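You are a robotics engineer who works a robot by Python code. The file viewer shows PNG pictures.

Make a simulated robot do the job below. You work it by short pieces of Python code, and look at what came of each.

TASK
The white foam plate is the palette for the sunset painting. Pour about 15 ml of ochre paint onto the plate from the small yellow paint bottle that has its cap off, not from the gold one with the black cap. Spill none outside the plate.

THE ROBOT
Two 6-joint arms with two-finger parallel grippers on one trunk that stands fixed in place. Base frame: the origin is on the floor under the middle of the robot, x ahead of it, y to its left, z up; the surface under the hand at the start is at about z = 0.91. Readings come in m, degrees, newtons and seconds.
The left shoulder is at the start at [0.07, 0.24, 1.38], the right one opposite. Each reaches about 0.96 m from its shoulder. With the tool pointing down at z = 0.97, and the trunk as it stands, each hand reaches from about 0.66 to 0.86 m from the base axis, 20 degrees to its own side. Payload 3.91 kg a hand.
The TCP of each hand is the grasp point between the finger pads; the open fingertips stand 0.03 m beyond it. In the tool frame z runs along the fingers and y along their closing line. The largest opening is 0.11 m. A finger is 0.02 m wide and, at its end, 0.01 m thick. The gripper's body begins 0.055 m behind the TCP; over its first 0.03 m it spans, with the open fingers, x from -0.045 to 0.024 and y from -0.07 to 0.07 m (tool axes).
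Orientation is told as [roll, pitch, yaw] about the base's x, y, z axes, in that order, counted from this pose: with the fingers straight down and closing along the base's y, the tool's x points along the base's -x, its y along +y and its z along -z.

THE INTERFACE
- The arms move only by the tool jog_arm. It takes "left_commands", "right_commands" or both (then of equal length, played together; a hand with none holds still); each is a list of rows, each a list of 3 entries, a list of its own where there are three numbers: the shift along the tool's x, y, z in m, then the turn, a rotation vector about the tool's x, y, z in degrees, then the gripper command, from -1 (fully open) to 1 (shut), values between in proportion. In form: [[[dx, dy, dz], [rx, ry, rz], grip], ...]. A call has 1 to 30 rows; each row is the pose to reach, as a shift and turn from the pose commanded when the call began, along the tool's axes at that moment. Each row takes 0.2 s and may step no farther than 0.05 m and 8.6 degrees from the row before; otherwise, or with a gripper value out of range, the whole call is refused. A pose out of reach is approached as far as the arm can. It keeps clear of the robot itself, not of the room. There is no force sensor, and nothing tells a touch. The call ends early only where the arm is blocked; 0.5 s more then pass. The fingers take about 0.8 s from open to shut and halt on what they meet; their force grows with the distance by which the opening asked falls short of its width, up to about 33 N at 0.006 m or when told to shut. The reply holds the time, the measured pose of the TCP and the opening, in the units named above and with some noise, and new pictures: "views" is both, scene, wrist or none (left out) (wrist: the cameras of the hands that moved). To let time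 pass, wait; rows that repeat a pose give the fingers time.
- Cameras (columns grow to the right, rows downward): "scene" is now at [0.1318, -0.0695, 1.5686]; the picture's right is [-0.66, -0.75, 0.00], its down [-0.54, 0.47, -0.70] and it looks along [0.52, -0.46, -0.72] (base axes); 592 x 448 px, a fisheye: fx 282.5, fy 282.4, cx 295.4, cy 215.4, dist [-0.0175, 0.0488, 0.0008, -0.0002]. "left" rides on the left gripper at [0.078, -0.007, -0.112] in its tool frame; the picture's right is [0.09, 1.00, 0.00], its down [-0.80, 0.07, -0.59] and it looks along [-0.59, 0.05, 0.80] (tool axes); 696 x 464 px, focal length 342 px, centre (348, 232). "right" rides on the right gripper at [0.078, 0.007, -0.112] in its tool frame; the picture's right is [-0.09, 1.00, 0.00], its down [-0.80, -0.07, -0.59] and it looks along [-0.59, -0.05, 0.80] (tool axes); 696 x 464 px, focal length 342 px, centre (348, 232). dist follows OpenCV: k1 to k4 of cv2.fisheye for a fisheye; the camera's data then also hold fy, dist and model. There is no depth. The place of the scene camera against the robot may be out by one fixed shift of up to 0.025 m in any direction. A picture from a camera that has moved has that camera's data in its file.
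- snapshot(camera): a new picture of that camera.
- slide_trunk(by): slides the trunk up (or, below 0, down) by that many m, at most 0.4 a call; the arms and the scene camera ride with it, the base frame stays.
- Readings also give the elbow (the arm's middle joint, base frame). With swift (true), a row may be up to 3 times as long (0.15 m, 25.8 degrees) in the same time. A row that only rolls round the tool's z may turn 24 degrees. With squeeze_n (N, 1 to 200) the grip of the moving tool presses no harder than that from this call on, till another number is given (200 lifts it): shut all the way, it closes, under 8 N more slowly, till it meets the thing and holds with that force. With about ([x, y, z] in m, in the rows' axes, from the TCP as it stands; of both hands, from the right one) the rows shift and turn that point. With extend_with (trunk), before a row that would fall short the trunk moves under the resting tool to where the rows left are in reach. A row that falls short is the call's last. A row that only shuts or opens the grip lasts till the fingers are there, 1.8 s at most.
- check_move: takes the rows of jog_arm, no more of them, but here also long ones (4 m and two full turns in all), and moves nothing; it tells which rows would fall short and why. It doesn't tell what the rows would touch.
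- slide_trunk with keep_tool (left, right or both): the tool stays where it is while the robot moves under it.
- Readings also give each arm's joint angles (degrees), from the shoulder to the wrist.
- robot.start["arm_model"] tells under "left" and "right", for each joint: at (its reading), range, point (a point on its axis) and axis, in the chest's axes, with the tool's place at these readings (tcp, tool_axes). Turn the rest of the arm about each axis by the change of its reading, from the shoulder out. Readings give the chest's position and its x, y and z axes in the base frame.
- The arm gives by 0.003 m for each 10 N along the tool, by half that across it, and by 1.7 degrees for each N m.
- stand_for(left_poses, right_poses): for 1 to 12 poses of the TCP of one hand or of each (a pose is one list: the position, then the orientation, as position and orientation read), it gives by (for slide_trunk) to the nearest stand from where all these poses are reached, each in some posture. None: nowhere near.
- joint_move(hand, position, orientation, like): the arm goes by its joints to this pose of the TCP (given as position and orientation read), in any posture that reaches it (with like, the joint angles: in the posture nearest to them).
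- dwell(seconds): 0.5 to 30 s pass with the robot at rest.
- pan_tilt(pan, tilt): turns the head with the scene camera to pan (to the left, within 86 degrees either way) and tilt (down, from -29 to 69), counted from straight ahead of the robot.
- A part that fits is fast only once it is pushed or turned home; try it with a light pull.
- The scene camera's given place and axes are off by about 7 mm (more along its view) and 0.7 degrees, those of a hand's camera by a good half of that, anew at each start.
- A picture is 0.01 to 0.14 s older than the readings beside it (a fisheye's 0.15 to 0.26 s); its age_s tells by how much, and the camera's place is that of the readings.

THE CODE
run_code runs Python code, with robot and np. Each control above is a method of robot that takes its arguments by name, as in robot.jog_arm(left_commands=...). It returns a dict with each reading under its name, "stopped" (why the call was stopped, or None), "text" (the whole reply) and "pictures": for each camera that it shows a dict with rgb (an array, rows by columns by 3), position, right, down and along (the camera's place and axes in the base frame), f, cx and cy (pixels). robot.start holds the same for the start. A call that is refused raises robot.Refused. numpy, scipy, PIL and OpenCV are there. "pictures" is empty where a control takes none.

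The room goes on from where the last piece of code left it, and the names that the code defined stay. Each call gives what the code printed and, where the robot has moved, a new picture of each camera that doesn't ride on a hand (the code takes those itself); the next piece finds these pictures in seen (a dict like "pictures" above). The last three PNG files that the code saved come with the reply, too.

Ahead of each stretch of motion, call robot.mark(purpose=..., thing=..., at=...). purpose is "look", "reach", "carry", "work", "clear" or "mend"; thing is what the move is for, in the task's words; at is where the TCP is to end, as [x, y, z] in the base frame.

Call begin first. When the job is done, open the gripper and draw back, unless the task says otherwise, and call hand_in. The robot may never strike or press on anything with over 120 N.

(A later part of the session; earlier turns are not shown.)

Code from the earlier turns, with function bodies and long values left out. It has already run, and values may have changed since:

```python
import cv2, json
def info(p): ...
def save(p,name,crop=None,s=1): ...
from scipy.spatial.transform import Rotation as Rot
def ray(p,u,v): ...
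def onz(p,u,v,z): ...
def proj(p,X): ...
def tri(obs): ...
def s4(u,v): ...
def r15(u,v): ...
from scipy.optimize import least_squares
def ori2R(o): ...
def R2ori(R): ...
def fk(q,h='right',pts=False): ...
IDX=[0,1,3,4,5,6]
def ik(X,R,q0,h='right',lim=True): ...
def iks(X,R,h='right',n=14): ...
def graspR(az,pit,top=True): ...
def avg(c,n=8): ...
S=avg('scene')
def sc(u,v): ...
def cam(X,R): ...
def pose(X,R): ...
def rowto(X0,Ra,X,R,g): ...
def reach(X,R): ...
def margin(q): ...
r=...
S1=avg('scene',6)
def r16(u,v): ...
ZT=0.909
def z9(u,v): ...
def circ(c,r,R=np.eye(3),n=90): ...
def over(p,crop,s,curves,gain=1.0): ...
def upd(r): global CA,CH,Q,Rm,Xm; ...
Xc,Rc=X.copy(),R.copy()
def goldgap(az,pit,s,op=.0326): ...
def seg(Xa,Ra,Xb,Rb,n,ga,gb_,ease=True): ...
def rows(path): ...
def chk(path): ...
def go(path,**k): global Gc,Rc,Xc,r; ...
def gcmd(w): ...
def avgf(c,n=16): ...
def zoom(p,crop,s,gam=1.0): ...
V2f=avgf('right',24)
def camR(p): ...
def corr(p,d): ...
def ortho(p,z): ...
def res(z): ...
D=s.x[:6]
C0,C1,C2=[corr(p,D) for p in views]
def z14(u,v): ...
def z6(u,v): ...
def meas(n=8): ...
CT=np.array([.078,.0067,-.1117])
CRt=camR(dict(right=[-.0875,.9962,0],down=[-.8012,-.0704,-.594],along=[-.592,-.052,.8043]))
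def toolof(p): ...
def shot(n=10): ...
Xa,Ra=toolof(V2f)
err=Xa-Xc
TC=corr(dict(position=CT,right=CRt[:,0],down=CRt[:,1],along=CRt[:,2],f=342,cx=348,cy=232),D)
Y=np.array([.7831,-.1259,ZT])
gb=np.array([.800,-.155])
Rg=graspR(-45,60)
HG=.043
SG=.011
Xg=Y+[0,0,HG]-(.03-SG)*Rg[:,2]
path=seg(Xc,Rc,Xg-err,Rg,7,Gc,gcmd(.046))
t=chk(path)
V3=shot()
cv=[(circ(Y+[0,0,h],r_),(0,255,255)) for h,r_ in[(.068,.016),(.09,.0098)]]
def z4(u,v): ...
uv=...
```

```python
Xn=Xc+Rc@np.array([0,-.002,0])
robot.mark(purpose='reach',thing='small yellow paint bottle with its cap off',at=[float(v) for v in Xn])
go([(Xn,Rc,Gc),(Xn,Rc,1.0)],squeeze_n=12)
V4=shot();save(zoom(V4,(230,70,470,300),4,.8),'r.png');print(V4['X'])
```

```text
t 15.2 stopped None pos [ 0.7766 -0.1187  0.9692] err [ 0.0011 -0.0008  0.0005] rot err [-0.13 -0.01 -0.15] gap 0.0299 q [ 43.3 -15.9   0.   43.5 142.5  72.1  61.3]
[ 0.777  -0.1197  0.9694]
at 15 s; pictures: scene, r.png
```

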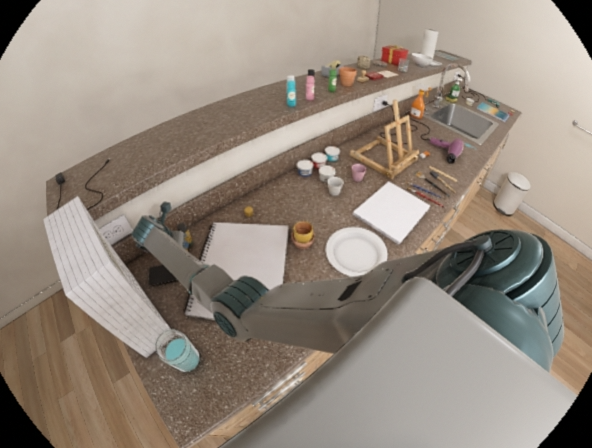

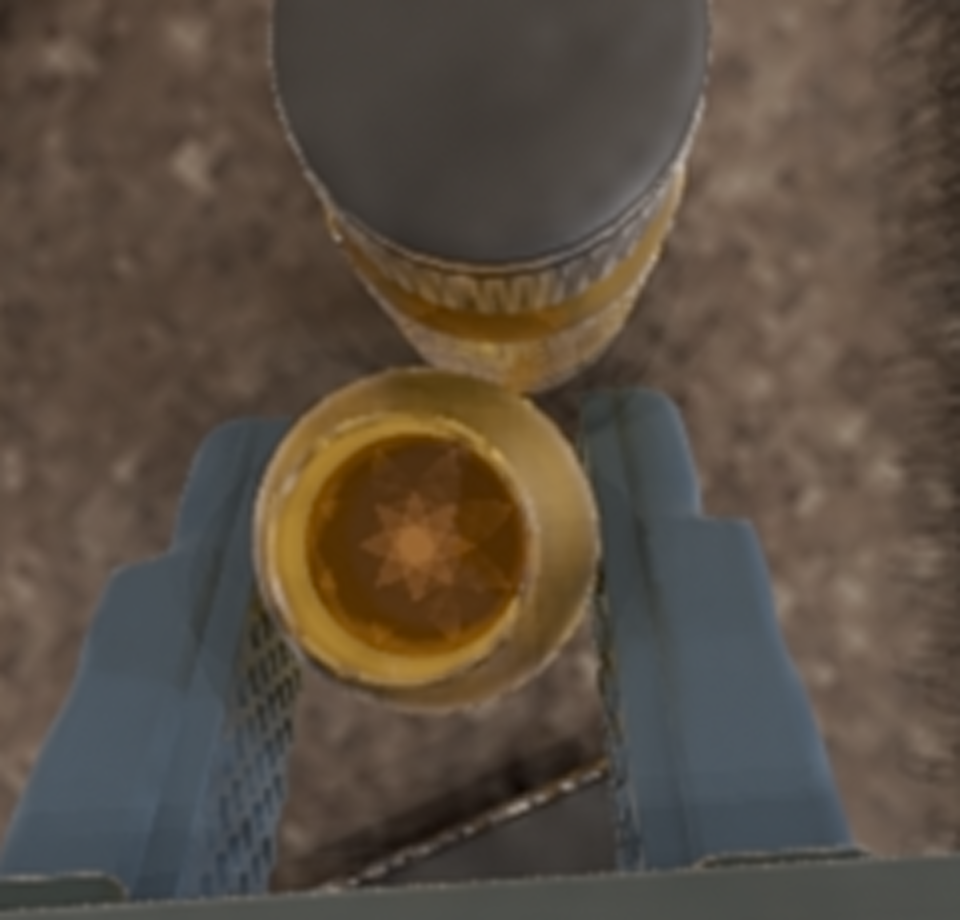

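```python
Xgr,Rgr=Xc.copy(),Rc.copy()          # commanded grasp pose
Gt=np.array([-.0007,0,.0195]);At=Rgr.T@np.array([0,0,1.]);Mt=Gt+At*(.09-HG);Bt=Gt-At*HG
# scene camera offset from known points
kn=[((0.7828,-0.1257,0.999),(170.0,220.8)),((.800,-.155,1.007),(175.3,212.6))]
for uv1,uv0,us in [((1111,284),(580,265),(670,332)),((889,97),(636,393),(505,268)),((490,405),(913,335),(247,476))]:
    kn.append((tri([(C1,*r16(*uv1)),(C0,*r15(*uv0))])[0],s4(*us)))
kn.append((onz(C0,*r15(308,178),ZT+.016),s4(943,278)));kn.append((onz(C0,*r15(30,218),ZT+.016),s4(1088,158)))
f=lambda d:np.r_[np.concatenate([proj(corr(S,d),np.array(p))[0]-uv for p,uv in kn]),d[:3]/.02,d[3:]/.012]
DS=least_squares(f,np.zeros(6),x_scale=.01).x;print(DS,f(DS).round(1));SC=corr(S,DS)
def fitc(P2):
    A=np.c_[2*P2,np.ones(len(P2))];s=np.linalg.lstsq(A,(P2**2).sum(1),rcond=None)[0];return s[:2],np.sqrt(s[2]+s[0]**2+s[1]**2)
def rim(p,seed,th):
    m=(np.float32(p['rgb']).min(2)>th).astype(np.uint8);n,lab=cv2.connectedComponents(m,connectivity=4)
    c=max(cv2.findContours((lab==lab[seed[1],seed[0]]).astype(np.uint8),cv2.RETR_EXTERNAL,cv2.CHAIN_APPROX_NONE)[0],key=len)[:,0]
    return c[c[:,1]>1]
ca=rim(C0,(290,30),140);cs=rim(SC,(359,239),175)
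for z in (.92,.93,.94):
    print(z,fitc(np.array([onz(C0,*u,z)[:2] for u in ca])),fitc(np.array([onz(SC,*u,z)[:2] for u in cs])))
print('pot',tri([(SC,*s4(731,336)),(C0,*r15(586,206))]))
```

```text
[-0.0064  0.0032 -0.0138 -0.0055 -0.0051  0.0085] [-0.6  0.4 -0.6 -0.9  0.4  1.1  0.3  0.1  0.6 -0.3 -0.  -0.5 -0.2  0.3 -0.3  0.2 -0.7 -0.5 -0.4  0.7]
0.92 (array([ 0.4   , -0.5514]), np.float64(0.10167481111088851)) (array([ 0.4043, -0.5562]), np.float64(0.09942127695296195))
0.93 (array([ 0.4 , -0.55]), np.float64(0.09929436808683834)) (array([ 0.4   , -0.5486]), np.float64(0.09790624991541592))
0.94 (array([ 0.4001, -0.5486]), np.float64(0.09691392506279078)) (array([ 0.3958, -0.541 ]), np.float64(0.09639122287786848))
pot (array([ 0.5487, -0.4546,  0.9815]), [np.float64(0.0031), np.float64(0.0031)])
at 15 s; pictures: none, as the robot has not moved
```

```python
PL=np.array([.400,-.550,ZT+.003])
ez=np.array([0,0,1.])
def pourR(phi,beta,tau):
    p=np.radians(phi);ax=np.array([-np.sin(p),np.cos(p),0])
    return Rot.from_rotvec(ax*np.radians(tau)).as_matrix()@graspR(phi-beta,60)
def lipT(beta):
    f=np.array([np.sin(np.radians(60)),0,np.cos(np.radians(60))]);l=np.cross(At,f);b=np.radians(beta)
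    return Mt+.009*(np.cos(b)*f+np.sin(b)*l)
HP=np.array([[x,y,z] for x in(-.045,.024) for y in(-.072,.072) for z in(-.055,-.085)]+[[x,y,-.125] for x in(-.035,.035) for y in(-.075,.075)]+[[x,y,z] for x in(.058,.103) for y in(-.02,.034) for z in(-.095,-.15)]+[[.05*np.cos(a),.05*np.sin(a),z] for a in np.arange(0,6.28,.5) for z in(-.15,-.23)])
def pourpose(phi,beta,tau,spot=PL,clr=.04,zmin=.055):
    R=pourR(phi,beta,tau);lp=lipT(beta)
    low=min(((HP-lp)@R.T)[:,2].min(),((Bt-lp)@R.T)[2]-.016*np.sin(np.radians(tau)))
    z=max(ZT+clr-low,ZT+zmin)
    return np.array([spot[0],spot[1],z])-R@lp,R,z-ZT
def tcam(X,R):return dict(position=X+R@TC['position'],right=R@TC['right'],down=R@TC['down'],along=R@TC['along'],f=342,cx=348,cy=232)
def segd(a,b,c,d):
    s=np.linspace(0,1,25)[:,None];return np.min(np.linalg.norm((a+(b-a)*s)[:,None]-(c+(d-c)*s)[None],axis=2))
SP=np.array(S1['position'])
for beta in(60,-60):
  for head in(20,-10,-40,-70,-100):
    phi=head+np.sign(beta)*153
    X,R,h=pourpose(phi,beta,90)
    for q in iks(X,R,n=10):
        if q[1]>100:continue
        o=[];qq=q
        for tau in(75,60,45,30):
            qq,e=ik(*pourpose(phi,beta,tau)[:2],qq)
            if tau in(60,30):o.append((tau,qq[IDX].round().astype(int).tolist(),e<1e-3))
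        q2,e=ik(*pourpose(phi,beta,115)[:2],q)
        pp=fk(q,pts=True)[2]
        print(beta,head,q[IDX].round().astype(int).tolist(),o,q2[IDX].round().astype(int).tolist(),'h',round(h,3),'sight',[round(segd(SP,PL,*ab),2) for ab in((pp[1],pp[3]),(pp[3],pp[5]),(pp[5],X))],'el',pp[3].round(2))
  print(proj(tcam(X,R),[PL]))
```

```text
60 20 [-37, 62, 89, -161, -29, -81] [(60, [-50, 85, 96, -164, -14, -50], np.False_), (30, [-66, 111, 90, -164, -26, -18], np.False_)] [-34, 56, 85, -153, -50, -102] h 0.085 sight [np.float64(0.14), np.float64(0.18), np.float64(0.08)] el [-0.03 -0.6   1.28]
60 20 [-37, 62, 89, 18, 29, 99] [(60, [-38, 74, 93, -35, 19, 172], np.False_), (30, [-64, 111, 90, 4, 27, 172], np.False_)] [-34, 56, 85, 27, 50, 78] h 0.085 sight [np.float64(0.14), np.float64(0.18), np.float64(0.08)] el [-0.03 -0.6   1.28]
60 -10 [-40, 58, 101, -77, -27, -159] [(60, [-47, 78, 104, -28, -16, -172], np.False_), (30, [-45, 90, 99, -76, 19, -98], np.False_)] [-37, 51, 98, -107, -44, -150] h 0.085 sight [np.float64(0.14), np.float64(0.14), np.float64(0.07)] el [-0.05 -0.58  1.26]
60 -40 [-32, 44, 108, 133, 51, -14] [(60, [-40, 63, 111, 164, 43, -2], np.False_), (30, [-62, 102, 104, 164, 17, 57], np.False_)] [-30, 38, 104, 100, 56, -8] h 0.085 sight [np.float64(0.14), np.float64(0.08), np.float64(0.05)] el [-0.07 -0.52  1.18]
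60 -40 [-32, 44, 108, -47, -51, 166] [(60, [-37, 64, 111, -4, -46, 169], np.True_), (30, [-47, 90, 106, 39, -24, 172], np.False_)] [-30, 38, 104, -80, -56, 172] h 0.085 sight [np.float64(0.14), np.float64(0.08), np.float64(0.05)] el [-0.07 -0.52  1.19]
60 -70 [-19, 31, 106, 133, 78, -24] [(60, [-23, 43, 112, 164, 76, -12], np.False_), (30, [-66, 103, 110, 164, 37, 82], np.False_)] [-18, 26, 102, 105, 78, -28] h 0.085 sight [np.float64(0.14), np.float64(0.04), np.float64(0.01)] el [-0.03 -0.45  1.11]
60 -70 [-20, 31, 107, -47, -78, 156] [(60, [-24, 48, 113, -7, -76, 170], np.True_), (30, [-26, 67, 108, 38, -60, 172], np.False_)] [-18, 26, 102, -75, -78, 152] h 0.085 sight [np.float64(0.14), np.float64(0.04), np.float64(0.01)] el [-0.03 -0.45  1.11]
60 -100 [-6, 23, 98, 128, 103, -24] [(60, [-11, 35, 108, 164, 102, -4], np.False_), (30, [-17, 35, 114, 164, 89, 15], np.False_)] [-5, 20, 92, 102, 102, -36] h 0.085 sight [np.float64(0.14), np.float64(0.05), np.float64(0.03)] el [ 0.05 -0.4   1.07]
60 -100 [-6, 23, 98, -52, -103, 156] [(60, [-10, 35, 107, -16, -103, 172], np.False_), (30, [-7, 43, 107, 11, -99, 172], np.False_)] [-5, 20, 92, -78, -102, 144] h 0.085 sight [np.float64(0.14), np.float64(0.05), np.float64(0.03)] el [ 0.05 -0.4   1.07]
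[[51.1389 73.0152]]
-60 20 [-40, 62, 95, 24, 26, -36] [(60, [-44, 73, 106, 3, -7, -18], np.True_), (30, [-32, 71, 115, 34, -49, -62], np.True_)] [-38, 58, 91, 30, 49, -31] h 0.085 sight [np.float64(0.14), np.float64(0.17), np.float64(0.05)] el [-0.04 -0.6   1.28]
-60 20 [-40, 62, 95, -156, -26, 144] [(60, [-42, 72, 106, -164, 7, 148], np.False_), (30, [-32, 71, 115, -146, 49, 118], np.True_)] [-38, 58, 91, -150, -49, 149] h 0.085 sight [np.float64(0.14), np.float64(0.16), np.float64(0.05)] el [-0.04 -0.6   1.28]
-60 -10 [-37, 52, 105, -71, -25, 61] [(60, [-33, 59, 112, 1, -38, -11], np.True_), (30, [-18, 55, 114, 24, -75, -46], np.True_)] [-37, 49, 102, -107, -41, 102] h 0.085 sight [np.float64(0.14), np.float64(0.11), np.float64(0.04)] el [-0.06 -0.56  1.23]
-60 -40 [-27, 38, 108, -47, -49, 30] [(60, [-20, 44, 112, -6, -67, -6], np.True_), (30, [-8, 45, 109, 16, -95, -30], np.True_)] [-27, 35, 106, -80, -53, 62] h 0.085 sight [np.float64(0.14), np.float64(0.06), np.float64(0.01)] el [-0.06 -0.49  1.15]
-60 -40 [-26, 38, 108, 133, 49, -150] [(60, [-26, 46, 112, 164, 59, -172], np.False_), (30, [-33, 51, 117, 164, 64, -172], np.False_)] [-27, 35, 106, 100, 53, -118] h 0.085 sight [np.float64(0.14), np.float64(0.06), np.float64(0.01)] el [-0.06 -0.49  1.15]
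-60 -70 [-14, 27, 103, -50, -76, 24] [(60, [-9, 35, 106, -15, -91, 4], np.True_), (30, [1, 41, 101, 14, -109, -10], np.True_)] [-15, 24, 101, -76, -74, 44] h 0.085 sight [np.float64(0.14), np.float64(0.05), np.float64(0.03)] el [ 0.   -0.42  1.08]
-60 -70 [-14, 27, 103, 130, 76, -156] [(60, [-10, 35, 106, 164, 89, -172], np.False_), (30, [-4, 31, 104, 164, 102, -172], np.False_)] [-15, 24, 101, 104, 74, -136] h 0.085 sight [np.float64(0.14), np.float64(0.05), np.float64(0.03)] el [ 0.   -0.42  1.08]
-60 -100 [-1, 22, 92, -53, -101, 28] [(60, [2, 31, 96, -18, -110, 18], np.True_), (30, [4, 43, 94, 24, -115, 17], np.False_)] [-1, 20, 90, -78, -99, 37] h 0.085 sight [np.float64(0.14), np.float64(0.05), np.float64(0.07)] el [ 0.09 -0.39  1.06]
-60 -100 [-1, 22, 92, 127, 101, -152] [(60, [2, 31, 96, 162, 110, -162], np.True_), (30, [7, 28, 91, 164, 115, -172], np.False_)] [-1, 20, 90, 102, 99, -143] h 0.085 sight [np.float64(0.14), np.float64(0.05), np.float64(0.07)] el [ 0.09 -0.39  1.06]
[[608.9397  16.3869]]
at 15 s; pictures: none, as the robot has not moved
```

```python
def poseH(head,beta,tau,**k):
    z=pourR(0,beta,tau)[:,2];phi=head-np.degrees(np.arctan2(z[1],z[0]))
    return (*pourpose(phi,beta,tau,**k),phi)
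for beta in(70,-70):
  for head in(-50,-65,-80,-95,-110):
    qq=np.array([0,30,0,100,140,80,30.]);o=[]
    for tau in(0,30,50,70,90,110):
        X,R,h,phi=poseH(head,beta,tau,zmin=.13 if tau<40 else .07);qq,e=ik(X,R,qq)
        o.append(str(qq[[1,4,5,6]].round().astype(int).tolist())+('' if e<1e-3 else '!'))
        if tau==70:pp=fk(qq,pts=True)[2];sg=[float(round(segd(SP,PL,*ab),2)) for ab in((pp[3],pp[5]),(pp[5],X))];uv=proj(tcam(X,R),PL)[0].round()
    print(beta,head,' '.join(o),sg,uv,pp[3].round(2),pp[5].round(2))
```

```text
70 -50 [36, 164, 80, 72]! [45, 164, 72, 25]! [49, 164, 65, 6]! [45, 153, 61, -6] [38, 128, 60, -7] [34, 104, 62, -5] [0.05, 0.04] [130. 147.] [-0.05 -0.53  1.18] [ 0.29 -0.45  1.08]
70 -65 [32, 164, 92, 76]! [37, 164, 89, 22]! [41, 164, 81, 5]! [38, 151, 75, -7] [32, 128, 73, -12] [28, 105, 73, -14] [0.02, 0.02] [130. 147.] [-0.03 -0.49  1.14] [ 0.32 -0.43  1.08]
70 -80 [30, 164, 102, 83]! [34, 164, 100, 27]! [37, 164, 94, 8]! [32, 148, 88, -6] [27, 125, 86, -15] [24, 105, 85, -21] [0.02, 0.01] [130. 147.] [-0.01 -0.46  1.1 ] [ 0.35 -0.41  1.08]
70 -95 [28, 164, 110, 91]! [32, 164, 110, 34]! [34, 164, 105, 13]! [28, 145, 101, -3] [23, 123, 98, -16] [21, 103, 97, -25] [0.03, 0.03] [130. 147.] [ 0.03 -0.43  1.08] [ 0.39 -0.4   1.08]
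70 -110 [27, 164, 115, 101]! [30, 164, 115, 44]! [32, 164, 115, 20]! [26, 144, 112, 1] [21, 122, 111, -14] [19, 102, 110, -27] [0.03, 0.03] [130. 147.] [ 0.07 -0.42  1.07] [ 0.43 -0.4   1.08]
-70 -50 [33, 164, 83, 68]! [33, 164, 83, 125]! [38, 164, 71, 157]! [35, 154, 64, 172]! [29, 140, 67, 172]! [26, 129, 69, 172]! [0.02, 0.01] [547. 110.] [-0.02 -0.47  1.12] [ 0.34 -0.42  1.08]
-70 -65 [30, 164, 94, 73]! [31, 164, 93, 131]! [35, 164, 83, 161]! [30, 149, 78, 172]! [25, 134, 78, 172]! [23, 122, 78, 172]! [0.02, 0.04] [547. 110.] [ 0.01 -0.44  1.09] [ 0.37 -0.4   1.08]
-70 -80 [29, 164, 102, 81]! [30, 164, 101, 139]! [33, 164, 94, 167]! [26, 145, 90, 172]! [23, 129, 90, 172]! [21, 116, 88, 172]! [0.03, 0.06] [547. 110.] [ 0.05 -0.42  1.08] [ 0.41 -0.4   1.09]
-70 -95 [28, 164, 109, 90]! [30, 164, 109, 148]! [32, 164, 104, 172]! [24, 141, 102, 172]! [21, 124, 101, 172]! [20, 109, 99, 172]! [0.03, 0.07] [547. 110.] [ 0.09 -0.41  1.07] [ 0.45 -0.4   1.09]
-70 -110 [27, 164, 115, 100]! [29, 164, 115, 157]! [30, 160, 114, 172]! [24, 138, 112, 172]! [21, 120, 111, 172]! [20, 104, 109, 172]! [0.03, 0.07] [547. 110.] [ 0.12 -0.4   1.07] [ 0.48 -0.41  1.09]
at 15 s; pictures: none, as the robot has not moved
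```

```python
from scipy.interpolate import PchipInterpolator
BETA=72.
def hpr(h,p,ro):return graspR(h,p)@Rot.from_rotvec([0,0,np.radians(ro)]).as_matrix()
def tohpr(R):
    z=R[:,2];h=np.degrees(np.arctan2(z[1],z[0]));p=np.degrees(np.arcsin(-z[2]));M=graspR(h,p).T@R
    return h,p,np.degrees(np.arctan2(M[1,0],M[0,0]))
def tilt(R):return np.degrees(np.arccos((R@At)[2]))
PHI=poseH(-48,BETA,72)[3];print('phi',PHI)
SPOT=PL+np.array([0,.005,0])
def PP(tau):return pourpose(PHI,BETA,tau,spot=SPOT,clr=.036,zmin=.06)[:2]
qq=np.array([0,30,0,100,140,80,30.])
for tau in(50,55,60,65,70,80,90,100,115):
    X,R=PP(tau);qq,e=ik(X,R,qq);print(tau,np.round(tohpr(R)),qq[IDX].round(),round(e,3),'lip h',round((X+R@lipT(BETA))[2]-ZT,3),proj(tcam(X,R),SPOT)[0].round())
def spline(W,n,g=1.0):
    W=np.array(W,float);d=np.maximum(np.linalg.norm(np.diff(W[:,:3],axis=0),axis=1)/.04,np.linalg.norm(np.diff(W[:,3:],axis=0),axis=1)/7)
    t=np.r_[0,np.cumsum(d)];t/=t[-1];f=PchipInterpolator(t,W);out=[]
    for i in range(1,n+1):
        s=i/n;s=.25*s+.75*(3*s*s-2*s**3);w=f(s);R=hpr(*w[3:]);out.append((w[:3]-R@Gt,R,g))
    return out
G0=Xgr+Rgr@Gt
R45=hpr(-46,33,-55);X45=np.array([SPOT[0],SPOT[1],ZT+.105])-R45@lipT(100);print(tilt(R45))
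WC=[[*G0,-45,60,0],[*(G0+[-.004,.001,.015]),-44,60,0],[*(G0+[-.022,-.004,.05]),-42,60,0],[.715,-.19,1.05,-43,56,0],[.61,-.32,1.08,-46,44,0],[.50,-.46,1.075,-47,35,-14],[*(X45+R45@Gt),-46,33,-55]]
def report(path,q0):
    qq=q0;Xp,Rp=Xc,Rc
    for X,R,g in path:
        qq,e=ik(X,R,qq);pp=fk(qq,pts=True)[2];b=X+R@Bt
        print((b).round(3),'tilt',round(tilt(R)),qq[IDX].round().astype(int),'e',round(e,3),'m',round(margin(qq),1),'gold',round(np.linalg.norm(b[:2]-gb),3),'low',round((X+HP@R.T)[:,2].min(),3),'el',pp[3].round(2),'step',round(np.linalg.norm(X-Xp),3),round(np.degrees(Rot.from_matrix(R@Rp.T).magnitude()),1));Xp,Rp=X,R
carry=spline(WC,30);report(carry,Q);print(chk(carry))
```

```text
phi 100.49676825672086
50 [-39.  42. -81.] [-36.  57. 113. 164.  52.  13.] 0.144 lip h 0.099 [176. 162.]
55 [-42.  39. -85.] [-33.  53. 112. 164.  55.   5.] 0.081 lip h 0.093 [163. 160.]
60 [-44.  35. -89.] [-31.  51. 112. 164.  57.   0.] 0.011 lip h 0.087 [153. 158.]
65 [-46.  30. -92.] [-30.  47. 110. 158.  58.  -2.] 0.0 lip h 0.08 [145. 157.]
70 [-48.  26. -95.] [-29.  44. 109. 151.  58.  -4.] 0.0 lip h 0.077 [134. 155.]
80 [ -50.   18. -101.] [-28.  40. 109. 138.  59.  -5.] 0.0 lip h 0.085 [ 82. 144.]
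90 [ -51.    9. -106.] [-28.  36. 107. 125.  60.  -5.] 0.0 lip h 0.091 [ 20. 132.]
100 [ -51.    0. -111.] [-27.  34. 105. 113.  61.  -4.] 0.0 lip h 0.101 [-83. 111.]
115 [ -50.  -13. -118.] [-26.  32. 102.  96.  63.  -3.] 0.0 lip h 0.121 [-419.   45.]
44.58645013914482
code26:8: RuntimeWarning: invalid value encountered in arccos
  def tilt(R):return np.degrees(np.arccos((R@At)[2]))
Traceback (most recent call last):
  File "code26", line 29, in <module>
    carry=spline(WC,30);report(carry,Q);print(chk(carry))
                        ~~~~~~^^^^^^^^^
  File "code26", line 28, in report
    print((b).round(3),'tilt',round(tilt(R)),qq[IDX].round().astype(int),'e',round(e,3),'m',round(margin(qq),1),'gold',round(np.linalg.norm(b[:2]-gb),3),'low',round((X+HP@R.T)[:,2].min(),3),'el',pp[3].round(2),'step',round(np.linalg.norm(X-Xp),3),round(np.degrees(Rot.from_matrix(R@Rp.T).magnitude()),1));Xp,Rp=X,R
                              ~~~~~^^^^^^^^^
ValueError: cannot convert float NaN to integer
at 15 s; pictures: none, as the robot has not moved
```

```python
def tilt(R):return float(np.degrees(np.arccos(np.clip((R@At)[2],-1,1))))
Ft=np.array([np.sin(np.radians(60)),0,np.cos(np.radians(60))]);Lt=np.cross(At,Ft)
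def betaof(R):
    g=R.T@-ez;return np.degrees(np.arctan2(g@Lt,g@Ft))
def PP(tau):
    t=np.radians(tau);p=min(28.,np.degrees(np.arcsin(.866*np.cos(t)+.5*np.sin(t)*np.cos(np.radians(72)))))
    pr=np.radians(p);ro=-np.degrees(np.arccos((np.cos(t)-.866*np.sin(pr))/(.5*np.cos(pr))))
    R=hpr(-48,p,ro);lp=lipT(betaof(R))
    low=min(((HP-lp)@R.T)[:,2].min(),((Bt-lp)@R.T)[2]-.016*np.sin(t))
    return np.array([SPOT[0],SPOT[1],ZT+.036-low])-R@lp,R
qq=np.array([0,30,0,100,140,80,30.])
for tau in(45,50,55,60,65,70,80,90):
    X,R=PP(tau);qq,e=ik(X,R,qq);print(tau,round(tilt(R),1),round(betaof(R)),np.round(tohpr(R)),qq[IDX].round(),round(e,3),'lip h',round((X+R@lipT(betaof(R)))[2]-ZT,3),proj(tcam(X,R),SPOT)[0].round())
X45,R45=PP(46)
WC=[[*G0,-45,60,0],[*(G0+[-.004,.001,.015]),-44,60,0],[*(G0+[-.022,-.004,.05]),-43,60,0],[.715,-.19,1.05,-44,52,0],[.61,-.32,1.075,-47,38,-2],[.50,-.47,1.065,-48,29,-20],[*(X45+R45@Gt),*tohpr(R45)]]
carry=spline(WC,30);report(carry,Q);print(chk(carry))
```

```text
45 45.0 114 [-48.  28. -47.] [-29.  45. 112. 154.  61.  43.] 0.0 lip h 0.105 [210. 275.]
50 50.0 103 [-48.  28. -58.] [-30.  45. 111. 154.  60.  33.] 0.0 lip h 0.099 [184. 253.]
55 55.0 94 [-48.  28. -68.] [-30.  46. 111. 154.  60.  23.] 0.0 lip h 0.094 [163. 229.]
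60 60.0 85 [-48.  28. -78.] [-30.  45. 111. 154.  60.  13.] 0.0 lip h 0.087 [150. 202.]
65 65.0 77 [-48.  28. -88.] [-29.  45. 110. 154.  59.   3.] 0.0 lip h 0.08 [143. 174.]
70 70.0 72 [-48.  26. -95.] [-29.  44. 109. 151.  59.  -4.] 0.0 lip h 0.077 [134. 155.]
80 80.0 72 [ -48.   18. -101.] [-29.  41. 109. 138.  58.  -4.] 0.0 lip h 0.085 [ 82. 144.]
90 90.0 72 [ -48.    9. -106.] [-29.  38. 107. 125.  57.  -3.] 0.0 lip h 0.091 [ 20. 132.]
[ 0.78  -0.124  0.915] tilt 0 [ 43 -16  45 143  72  60] e 0.0 m 1.6 gold 0.037 low 1.001 el [ 0.35 -0.12  1.17] step 0.007 0.5
[ 0.777 -0.123  0.925] tilt 0 [ 42 -16  48 143  74  58] e 0.0 m 1.3 gold 0.039 low 1.011 el [ 0.35 -0.12  1.16] step 0.01 0.5
[ 0.772 -0.124  0.938] tilt 0 [ 41 -17  52 143  76  56] e 0.0 m 0.9 gold 0.042 low 1.023 el [ 0.34 -0.12  1.16] step 0.014 0.5
[ 0.764 -0.127  0.952] tilt 0 [ 39 -17  57 143  79  53] e 0.0 m 0.5 gold 0.046 low 1.037 el [ 0.33 -0.12  1.15] step 0.016 0.4
[ 0.755 -0.131  0.965] tilt 0 [ 38 -17  62 143  81  51] e 0.0 m 0.1 gold 0.05 low 1.05 el [ 0.33 -0.12  1.15] step 0.016 0.2
[ 0.746 -0.143  0.979] tilt 2 [ 36 -17  67 142  83  49] e 0.0 m -0.6 gold 0.055 low 1.062 el [ 0.31 -0.12  1.14] step 0.02 1.3
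[ 0.737 -0.161  0.992] tilt 4 [ 33 -17  73 140  83  47] e 0.0 m -1.2 gold 0.064 low 1.072 el [ 0.3  -0.12  1.13] step 0.024 2.4
[ 0.726 -0.183  1.003] tilt 7 [ 30 -17  78 139  83  44] e 0.0 m -1.8 gold 0.079 low 1.079 el [ 0.29 -0.12  1.11] step 0.026 2.8
[ 0.713 -0.204  1.011] tilt 9 [ 28 -16  83 138  83  43] e 0.0 m -2.2 gold 0.1 low 1.083 el [ 0.27 -0.12  1.1 ] step 0.025 2.4
[ 0.698 -0.226  1.017] tilt 12 [ 25 -15  88 137  82  41] e 0.0 m -2.3 gold 0.124 low 1.086 el [ 0.26 -0.13  1.09] step 0.026 2.5
[ 0.681 -0.249  1.023] tilt 14 [ 22 -14  93 136  82  40] e 0.0 m -1.8 gold 0.151 low 1.087 el [ 0.24 -0.14  1.08] step 0.028 2.6
[ 0.664 -0.273  1.028] tilt 17 [ 19 -13  98 136  81  38] e 0.0 m -0.3 gold 0.18 low 1.088 el [ 0.22 -0.15  1.07] step 0.03 2.6
[ 0.645 -0.298  1.032] tilt 19 [ 16 -10 102 136  80  37] e 0.0 m 1.7 gold 0.21 low 1.087 el [ 0.2  -0.16  1.06] step 0.03 2.5
[ 0.627 -0.323  1.035] tilt 21 [ 13  -8 106 138  79  37] e 0.0 m 4.4 gold 0.241 low 1.085 el [ 0.18 -0.18  1.05] step 0.031 2.2
[ 0.609 -0.349  1.035] tilt 23 [ 10  -5 109 139  78  37] e 0.0 m 7.7 gold 0.272 low 1.081 el [ 0.16 -0.21  1.04] step 0.03 2.1
[ 0.591 -0.375  1.035] tilt 25 [  7  -1 112 141  78  37] e 0.0 m 11.6 gold 0.304 low 1.076 el [ 0.14 -0.23  1.04] step 0.031 2.6
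[ 0.573 -0.402  1.035] tilt 27 [  4   4 114 144  77  36] e 0.0 m 16.1 gold 0.335 low 1.069 el [ 0.12 -0.27  1.04] step 0.031 3.2
[ 0.555 -0.428  1.034] tilt 29 [  0   9 116 146  76  36] e 0.0 m 21.0 gold 0.367 low 1.062 el [ 0.09 -0.3   1.04] step 0.03 3.6
[ 0.538 -0.454  1.032] tilt 31 [ -3  14 118 148  76  36] e 0.0 m 26.1 gold 0.398 low 1.054 el [ 0.07 -0.34  1.05] step 0.029 3.7
[ 0.521 -0.477  1.031] tilt 33 [ -6  19 119 151  75  37] e 0.0 m 31.4 gold 0.426 low 1.047 el [ 0.05 -0.37  1.06] step 0.028 3.7
[ 0.504 -0.499  1.028] tilt 34 [ -9  25 120 153  75  38] e 0.0 m 36.7 gold 0.453 low 1.041 el [ 0.03 -0.41  1.07] step 0.026 3.5
[ 0.489 -0.519  1.023] tilt 36 [-13  29 120 155  74  39] e 0.0 m 41.6 gold 0.479 low 1.032 el [ 0.01 -0.44  1.09] step 0.025 3.7
[ 0.475 -0.537  1.015] tilt 37 [-16  34 120 157  72  40] e 0.0 m 45.8 gold 0.502 low 1.02 el [-0.   -0.46  1.11] step 0.024 3.8
[ 0.462 -0.554  1.005] tilt 39 [-19  37 119 157  70  41] e 0.0 m 49.3 gold 0.523 low 1.007 el [-0.02 -0.48  1.13] step 0.023 3.9
[ 0.45  -0.569  0.995] tilt 40 [-22  40 117 157  68  42] e 0.0 m 52.0 gold 0.542 low 0.994 el [-0.03 -0.5   1.14] step 0.021 3.8
[ 0.439 -0.582  0.984] tilt 42 [-24  42 116 157  66  42] e 0.0 m 54.0 gold 0.559 low 0.981 el [-0.04 -0.51  1.16] step 0.019 3.5
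[ 0.43  -0.594  0.975] tilt 43 [-26  43 115 156  64  42] e 0.0 m 55.4 gold 0.574 low 0.97 el [-0.04 -0.52  1.17] step 0.017 3.2
[ 0.422 -0.603  0.967] tilt 44 [-28  44 114 155  63  41] e 0.0 m 56.4 gold 0.586 low 0.96 el [-0.05 -0.52  1.17] step 0.014 2.7
[ 0.417 -0.61   0.961] tilt 45 [-29  45 113 155  62  41] e 0.0 m 57.0 gold 0.595 low 0.953 el [-0.05 -0.53  1.18] step 0.011 2.1
[ 0.413 -0.615  0.957] tilt 46 [-29  45 112 154  61  41] e 0.0 m 57.4 gold 0.601 low 0.948 el [-0.05 -0.53  1.18] step 0.008 1.5
right hand would fall short: row 6, 7, 8, 9, 10, 11, 12, 13, 14, 15, 16, 17, 18, 19, 20, 21, 22, 23, 24, 25, 26, 27, 28, 29, 30 (row 6: the arm would meet the robot's body; short by 0.015 m and 1.0 degrees; another posture of the arm reaches the last pose; with extend_with the robot looks for a place from which the rows are in reach)
at 15 s; pictures: scene
```

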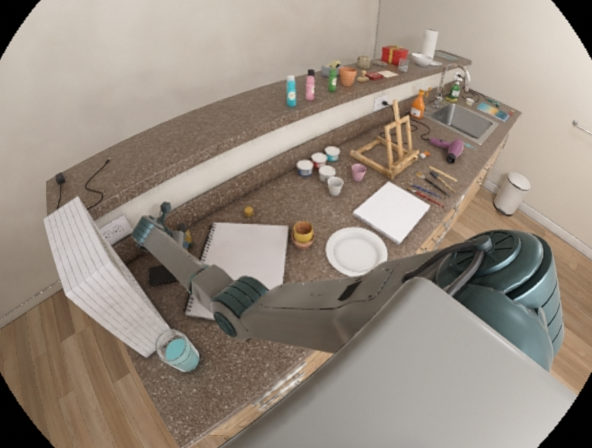

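```python
WC=[[*G0,-45,60,0],[*(G0+[-.004,.001,.015]),-43,60,0],[*(G0+[-.020,-.007,.045]),-39,60,0],[.725,-.20,1.04,-37,59,0],[.62,-.33,1.075,-44,43,-2],[.50,-.47,1.065,-48,29,-20],[*(X45+R45@Gt),*tohpr(R45)]]
carry=spline(WC,30);t=chk(carry);print(t)
qq=Q;mm=[]
for X,R,g in carry:
    qq,e=ik(X,R,qq);mm.append((round(margin(qq),1),round(qq[4]),round(np.linalg.norm((X+R@Bt)[:2]-gb),3)))
print(np.array(mm)[:14].T,np.array(mm)[:,1].max())
assert 'short' not in t and np.array(mm)[:,0].min()>.4 and np.array(mm)[:,2].min()>.0345
robot.mark(purpose='carry',thing='small yellow paint bottle, to the white foam plate',at=[float(v) for v in X45])
go(carry);V5=shot();print(tilt(V5['R']));save(zoom(V5,(0,0,696,464),2,.8),'r.png')
```

```text
every row is in reach
[[  1.6     1.3     1.1     1.1     0.8     1.1     2.      3.      3.8     4.2     4.6     5.2     6.8     9.   ]
 [143.    143.    144.    145.    145.    147.    148.    150.    151.    151.    150.    149.    148.    147.   ]
 [  0.037   0.039   0.041   0.044   0.047   0.052   0.063   0.08    0.102   0.126   0.153   0.182   0.212   0.242]] 157.0
t 22.3 stopped None pos [ 0.3964 -0.5721  0.9956] err [ 0.0003 -0.0007 -0.0003] rot err [-0.08 -0.15  0.12] gap 0.0002 q [-29.5  45.1   0.  112.2 154.   61.   40.6]
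46.27315077043836
at 22 s; pictures: scene, r.png
```

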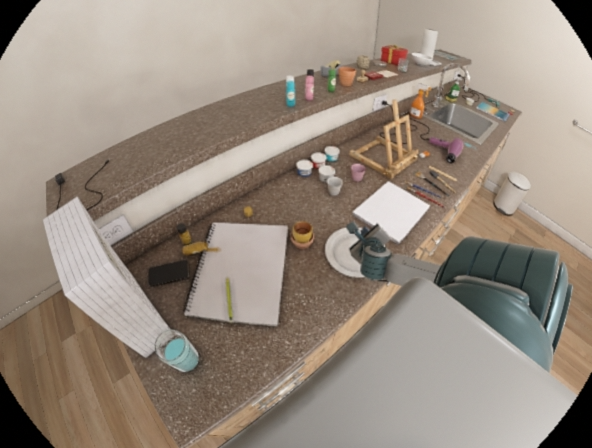

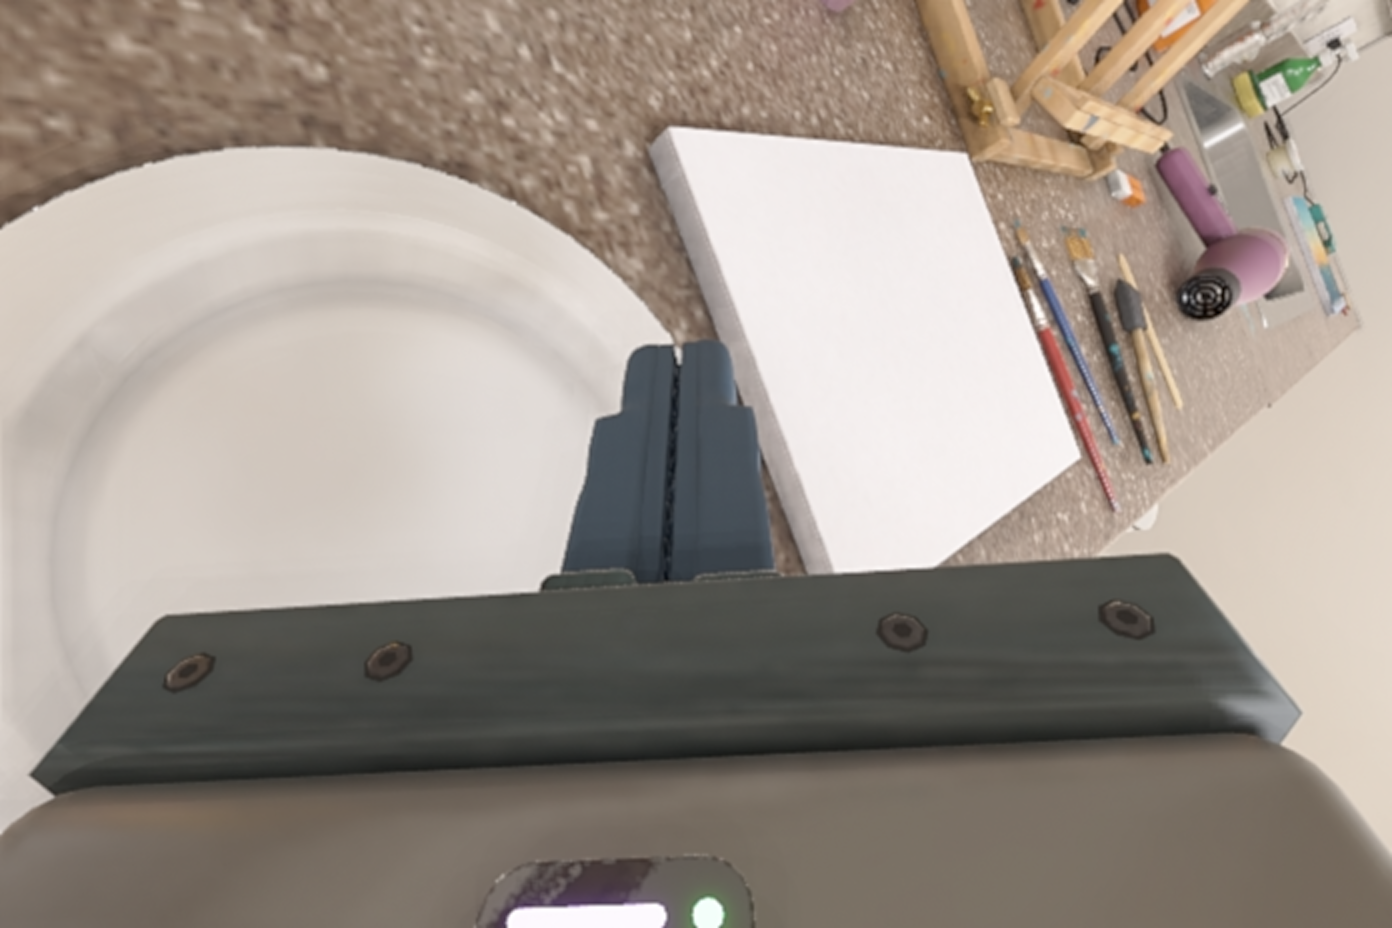

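```python
S2=seen['scene'];save(zoom(S2,(150,205,250,295),10,.8),'s.png');print(info(S2))
p=robot.snapshot(camera='scene');print(p['text']);S3=p['pictures']['scene'];save(zoom(S3,(150,205,250,295),10,.8),'l.png')
```

```text
{'position': array([ 0.1306, -0.0694,  1.6321]), 'right': array([-0.6613, -0.7501,  0.0008]), 'down': array([-0.5366,  0.4723, -0.6993]), 'along': array([ 0.5242, -0.4628, -0.7148]), 'f': 282.5, 'cx': 295.4, 'cy': 215.4, 'fy': 282.4, 'dist': array([-0.0175,  0.0488,  0.0008, -0.0002]), 'model': 'fisheye', 'age_s': 0.201}
taken
at 22 s; pictures: s.png, l.png
```

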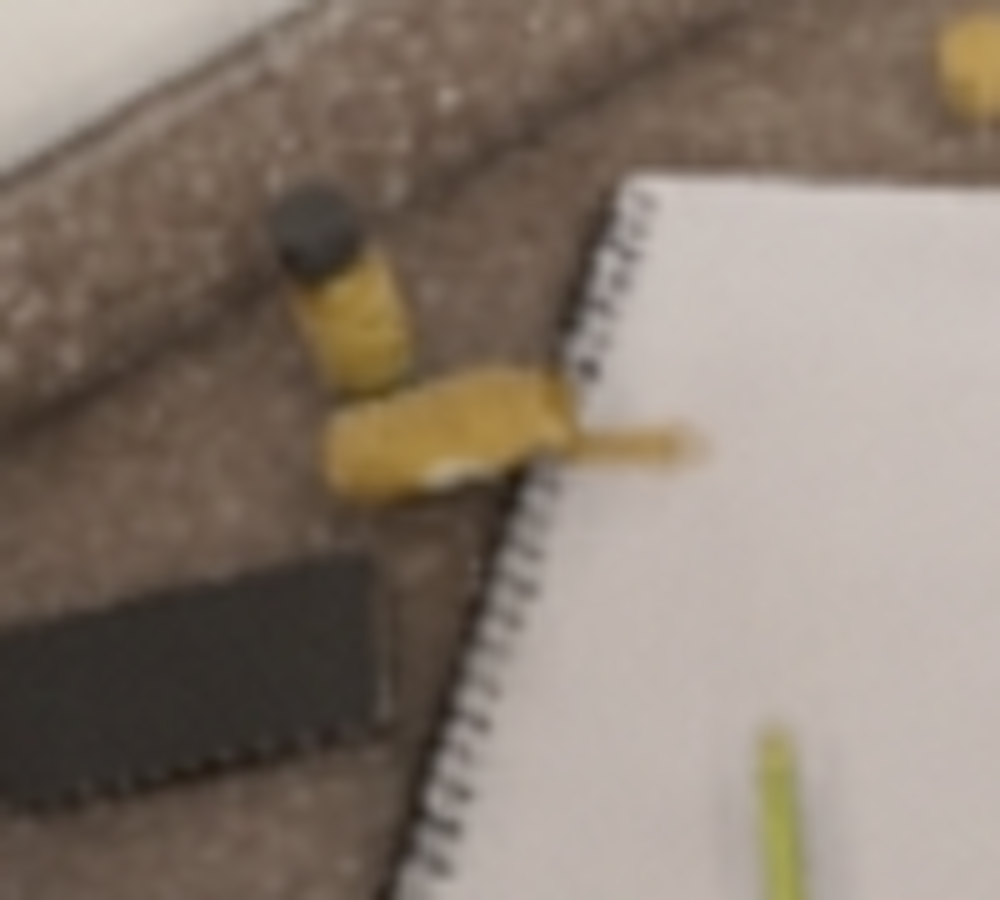

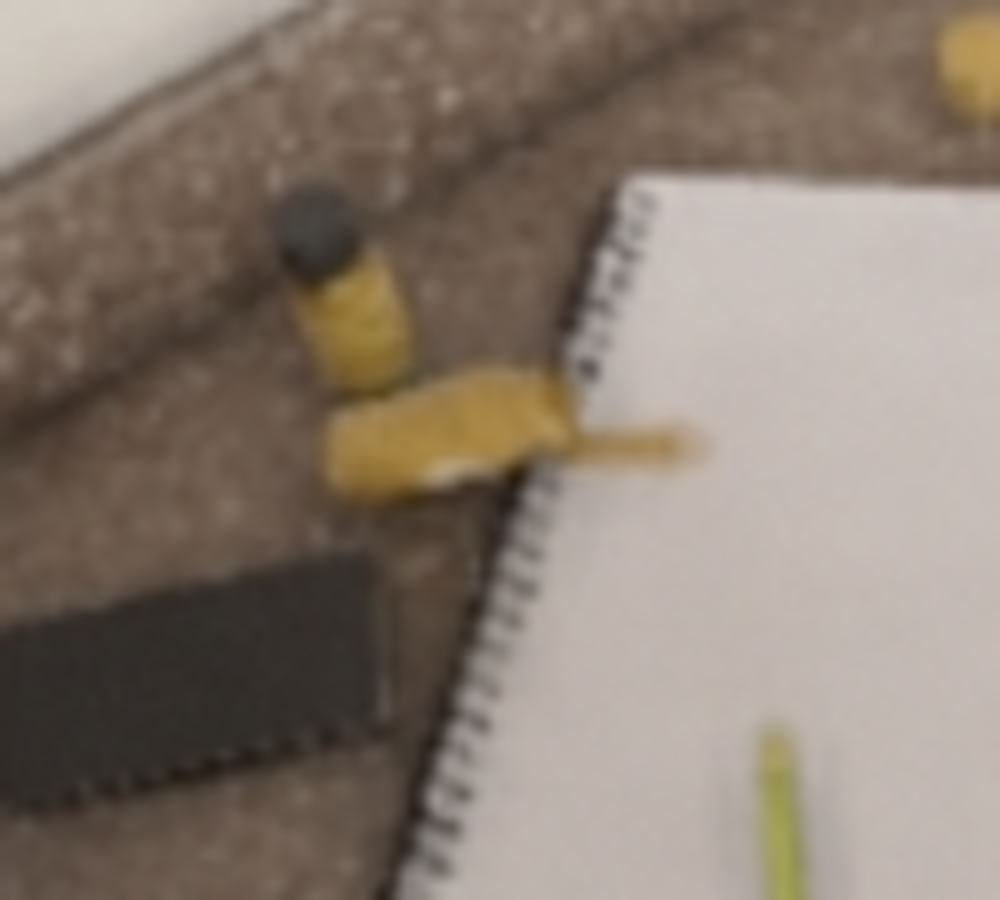

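```python
S4=corr(avgf('scene',16),DS)
def z10(u,v):return (150+(u+.5)/10-.5,205+(v+.5)/10-.5)
print('gold cap pred',proj(S4,[.800,-.155,1.007]),z10(320,230))
for z in(.925,.935,.945):print(z,'base',onz(S4,*z10(352,458),z),'mouth',onz(S4,*z10(560,408),z),'streak',onz(S4,*z10(700,447),z))
print('spiral',[onz(C1,*r16(*u),.925).round(3) for u in((640,185),(575,445))],'phone',[onz(C1,*r16(*u),.917).round(3) for u in((490,405),(340,414),(495,465))])
def bottlecurves(b,a):
    a=a/np.linalg.norm(a);x=np.cross(a,[0,.01,1]);x/=np.linalg.norm(x);R=np.stack([x,np.cross(a,x),a],1)
    return [(circ(b+a*h,r_,R),(0,255,255)) for h,r_ in[(0,.0155),(.034,.016),(.067,.016),(.077,.0098),(.09,.0098)]]
b=onz(S4,*z10(352,458),ZT+.016);m=onz(S4,*z10(560,408),.94);print(np.linalg.norm(m-b))
save(over(S4,(170,220,230,270),16,bottlecurves(b,m-b)),'s.png');save(zoom(S4,(170,220,230,270),16,.9),'l.png')
```

```text
gold cap pred [[180.6221 225.6212]] (181.55, 227.55)
0.925 base [ 0.7732 -0.1292  0.925 ] mouth [ 0.7439 -0.197   0.925 ] streak [ 0.6981 -0.2258  0.925 ]
0.935 base [ 0.7642 -0.1282  0.935 ] mouth [ 0.7352 -0.195   0.935 ] streak [ 0.6901 -0.2234  0.935 ]
0.945 base [ 0.7551 -0.1272  0.945 ] mouth [ 0.7266 -0.1931  0.945 ] streak [ 0.6821 -0.221   0.945 ]
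spiral [array([ 0.808, -0.261,  0.925]), array([ 0.695, -0.156,  0.925])] phone [array([ 0.74 , -0.122,  0.917]), array([ 0.78 , -0.039,  0.917]), array([ 0.707, -0.107,  0.917])]
0.07888253432038021
at 22 s; pictures: s.png, l.png
```

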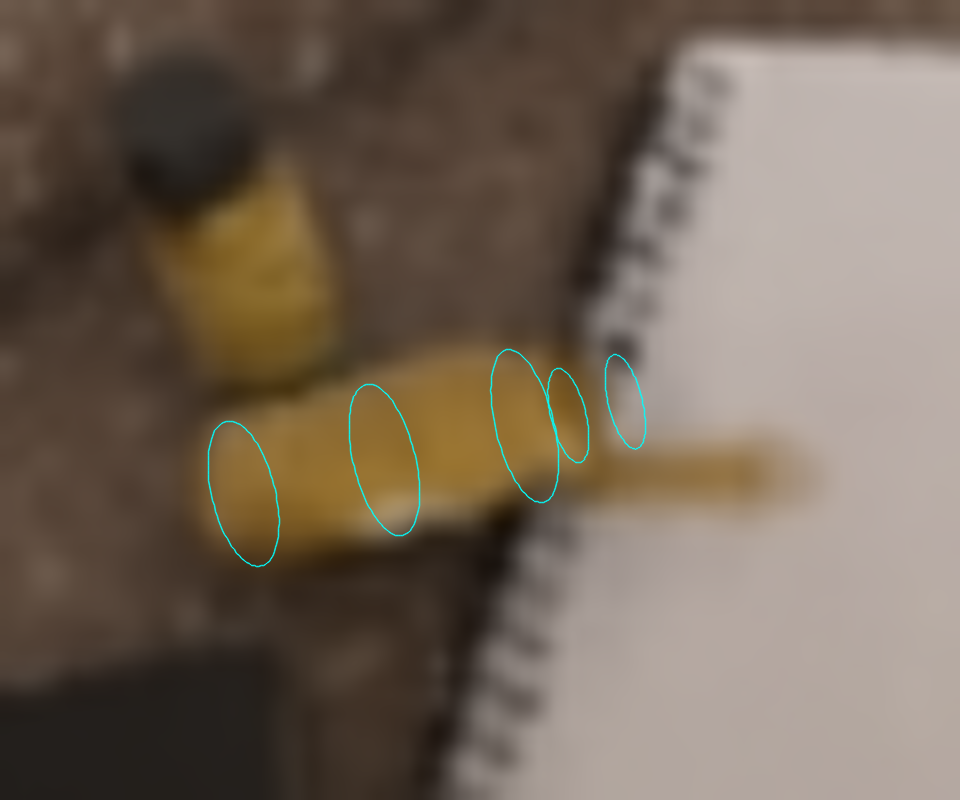

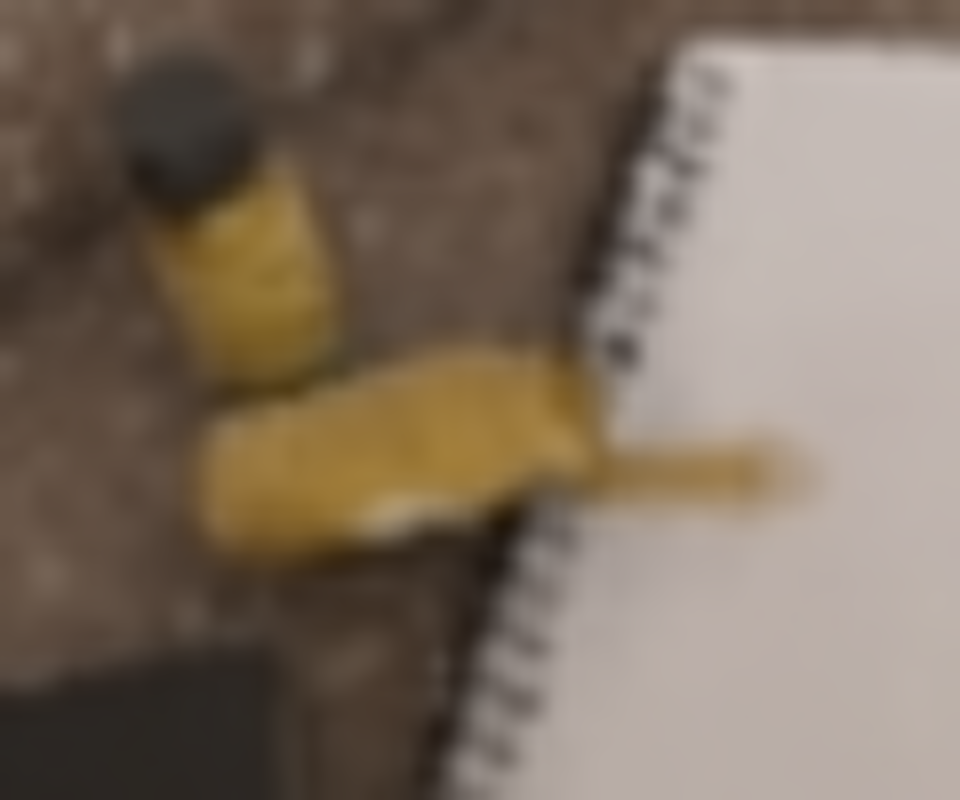

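```python
Bb=np.array([.776,-.123,.925]);Ba=np.array([-.041,-.077,.012]);Ba/=np.linalg.norm(Ba)
def regrasp(Bb,Ba,th):
    f=-ez+Ba*Ba[2];f/=np.linalg.norm(f);t=np.radians(th)
    z=np.cos(t)*f-np.sin(t)*Ba;x=np.cos(t)*Ba+np.sin(t)*f
    return np.stack([x,np.cross(z,x),z],1)
for th in(30,40):
    R=regrasp(Bb,Ba,th);X=Bb+Ba*.046-.013*R[:,2]
    print(th,np.round(tohpr(R)),[(q[IDX].round().tolist(),round(margin(q),1)) for q in iks(X,R,n=10)],(X+R@CT).round(3))
def ptline(p,a,b):
    a,b=np.array(a),np.array(b);s=np.clip((p-a)@(b-a)/((b-a)@(b-a)),0,1);return np.linalg.norm(p-a-s*(b-a))
for P_ in([.783,-.120],[.765,-.135],[.755,-.150]):
  P_=np.array(P_);print(P_,'from start',round(np.linalg.norm(P_-Y[:2]),3),'phone',round(ptline(P_,(.74,-.122),(.80,.005))-.016,3),'spiral',round(ptline(P_,(.808,-.261),(.62,-.086))-.016,3))
  for th in(30,38,45):
    row=[]
    for az in(-20,-10,0,15,30,50,70):
        R=graspR(az,th);G=np.r_[P_,ZT+.046];X=G-.013*R[:,2];q,e=ik(X,R,[25,-10,0,70,0,-60,-160 if az<=5 else 160])
        gg=min(np.linalg.norm((X+R@np.array([x,sg*y,z]))[:2]-gb)-.016 for x in(-.01,.01) for sg in(-1,1) for y,z in[(.016,.03),(.021,.03),(.026,.03),(.031,.03),(.031,.015),(.038,0)])
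        row.append(f'{az}: q7 {q[6]:.0f} m {margin(q):.1f} g {gg*1e3:.0f}'+('' if e<1e-3 else '!'))
    print('  ',th,' | '.join(row))
```

```text
30 [  62.   68. -180.] [([42.0, -1.0, 45.0, -161.0, 77.0, 116.0], np.float64(16.7)), ([42.0, -1.0, 45.0, 19.0, -77.0, -64.0], np.float64(16.7))] [ 0.693 -0.265  1.017]
40 [  62.   58. -180.] [([39.0, 2.0, 48.0, -149.0, 74.0, 112.0], np.float64(19.1)), ([39.0, 2.0, 48.0, 31.0, -74.0, -68.0], np.float64(19.1))] [ 0.686 -0.277  0.995]
[ 0.783 -0.12 ] from start 0.006 phone 0.022 spiral 0.07
   30 -20: q7 -127 m -3.3 g -8 | -10: q7 -147 m -1.7 g -13 | 0: q7 -169 m 0.7 g -11 | 15: q7 157 m 5.3 g -9 | 30: q7 131 m 10.3 g -12 | 50: q7 106 m 17.4 g -13 | 70: q7 82 m 21.0 g -1
   38 -20: q7 -137 m -2.1 g -8 | -10: q7 -154 m -0.8 g -13 | 0: q7 -172 m 1.3 g -11 | 15: q7 162 m 5.5 g -9 | 30: q7 139 m 10.4 g -14 | 50: q7 115 m 16.8 g -13 | 70: q7 91 m 19.9 g -1
   45 -20: q7 -143 m -0.5 g -7 | -10: q7 -158 m 0.6 g -12 | 0: q7 -172 m 2.4 g -11! | 15: q7 165 m 6.2 g -9 | 30: q7 144 m 10.6 g -15 | 50: q7 120 m 16.2 g -13 | 70: q7 97 m 18.7 g -1
[ 0.765 -0.135] from start 0.02 phone 0.012 spiral 0.047
   30 -20: q7 -132 m -3.7 g 6 | -10: q7 -151 m -1.6 g 2 | 0: q7 -172 m 1.2 g -1! | 15: q7 156 m 6.0 g -7 | 30: q7 132 m 10.9 g -12 | 50: q7 108 m 17.5 g -7 | 70: q7 87 m 22.3 g -14
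   38 -20: q7 -141 m -2.8 g 6 | -10: q7 -157 m -1.0 g 3 | 0: q7 -172 m 1.2 g -1! | 15: q7 161 m 5.9 g -7 | 30: q7 140 m 10.6 g -12 | 50: q7 116 m 17.0 g -7 | 70: q7 94 m 21.2 g -13
   45 -20: q7 -146 m -1.3 g 7 | -10: q7 -160 m 0.1 g 3 | 0: q7 -172 m 1.8 g -0! | 15: q7 164 m 6.2 g -6 | 30: q7 144 m 10.6 g -12 | 50: q7 121 m 16.5 g -7 | 70: q7 99 m 20.0 g -11
[ 0.755 -0.15 ] from start 0.037 phone 0.016 spiral 0.029
   30 -20: q7 -135 m -3.1 g 9 | -10: q7 -153 m -0.5 g 13 | 0: q7 -172 m 2.2 g 12! | 15: q7 155 m 7.4 g 6 | 30: q7 132 m 12.0 g 1 | 50: q7 108 m 18.3 g -7 | 70: q7 88 m 23.6 g -3
   38 -20: q7 -143 m -2.2 g 9 | -10: q7 -159 m -0.2 g 13 | 0: q7 -172 m 1.9 g 12! | 15: q7 161 m 7.0 g 7 | 30: q7 140 m 11.7 g 1 | 50: q7 116 m 17.8 g -7 | 70: q7 95 m 22.5 g -3
   45 -20: q7 -148 m -1.0 g 9 | -10: q7 -162 m 0.8 g 13 | 0: q7 -172 m 2.4 g 12! | 15: q7 163 m 7.2 g 7 | 30: q7 144 m 11.4 g 1 | 50: q7 121 m 17.3 g -7 | 70: q7 99 m 21.3 g -3
at 22 s; pictures: none, as the robot has not moved
```

```python
TH=35
Rq=regrasp(Bb,Ba,TH);Xq=Bb+Ba*.048-.10*Rq[:,2]
qB,e=ik(Xq,Rq,[38,0,0,55,25,-75,-66]);print(qB,e,margin(qB),Xq)
Xu=Xc+np.array([.03,.02,.11]);Ru=hpr(-30,18,-50)
path=seg(Xc,Rc,Xu,Ru,4,0.6,gcmd(.056));path=[(x,R_,gcmd(.056)) for x,R_,g in path];t=chk(path);print(t)
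qu,e=ik(Xu,Ru,Q);print(qu,e)
low=[]
for s in np.linspace(0,1,13):
    x,R_,pp=fk(qu+(qB-qu)*s,pts=True);low.append(min((x+HP@R_.T)[:,2].min(),(x+.03*R_[:,2])[2]));print(round(s,2),x.round(3),round(low[-1],3),pp[3].round(2),round(margin(qu+(qB-qu)*s),1))
assert 'short' not in t and min(low)>.985
robot.mark(purpose='mend',thing='small yellow paint bottle that slipped and lies on its side',at=[float(v) for v in Xq])
go(path)
r=robot.joint_move(hand='right',position=[float(v) for v in Xq],orientation=[float(v) for v in R2ori(Rq)],like=[float(v) for v in qB]);upd(r);Xc,Rc=Xq,Rq;print(r['time_s'],r['stopped'],Q,Xm-Xq)
V6=shot(6);save(zoom(V6,(0,0,696,464),2,.8),'r.png')
```

```text
[ 37.7571   4.0921   0.      64.3759  27.5003 -89.4928 -61.2536] 1.5523748348402837e-12 21.516227750193767 [ 0.7322 -0.2053  1.0205]
every row is in reach
[-41.2951  70.6316   0.     122.3946 148.3949  59.356   58.9518] 4.78849011272031e-14
0.0 [ 0.426 -0.551  1.106] 1.043 [-0.01 -0.63  1.33] 82.8
0.08 [ 0.467 -0.545  1.12 ] 1.047 [-0.01 -0.61  1.29] 77.3
0.17 [ 0.502 -0.534  1.129] 1.051 [-0.01 -0.59  1.25] 71.7
0.25 [ 0.533 -0.517  1.129] 1.055 [-0.   -0.57  1.21] 66.2
0.33 [ 0.562 -0.497  1.12 ] 1.043 [ 0.02 -0.55  1.18] 60.6
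0.42 [ 0.592 -0.472  1.102] 1.028 [ 0.05 -0.52  1.14] 55.1
0.5 [ 0.622 -0.443  1.079] 1.013 [ 0.08 -0.49  1.12] 49.5
0.58 [ 0.652 -0.411  1.054] 0.988 [ 0.12 -0.46  1.1 ] 44.0
0.67 [ 0.679 -0.374  1.03 ] 0.975 [ 0.16 -0.42  1.09] 38.5
0.75 [ 0.702 -0.334  1.012] 0.975 [ 0.21 -0.39  1.09] 32.9
0.83 [ 0.719 -0.291  1.002] 0.982 [ 0.25 -0.35  1.09] 28.0
0.92 [ 0.729 -0.248  1.005] 0.981 [ 0.3  -0.31  1.11] 24.8
1.0 [ 0.732 -0.205  1.021] 0.994 [ 0.34 -0.27  1.13] 21.5
Traceback (most recent call last):
  File "code32", line 11, in <module>
    assert 'short' not in t and min(low)>.985
           ^^^^^^^^^^^^^^^^^^^^^^^^^^^^^^^^^^
AssertionError
at 22 s; pictures: scene
```

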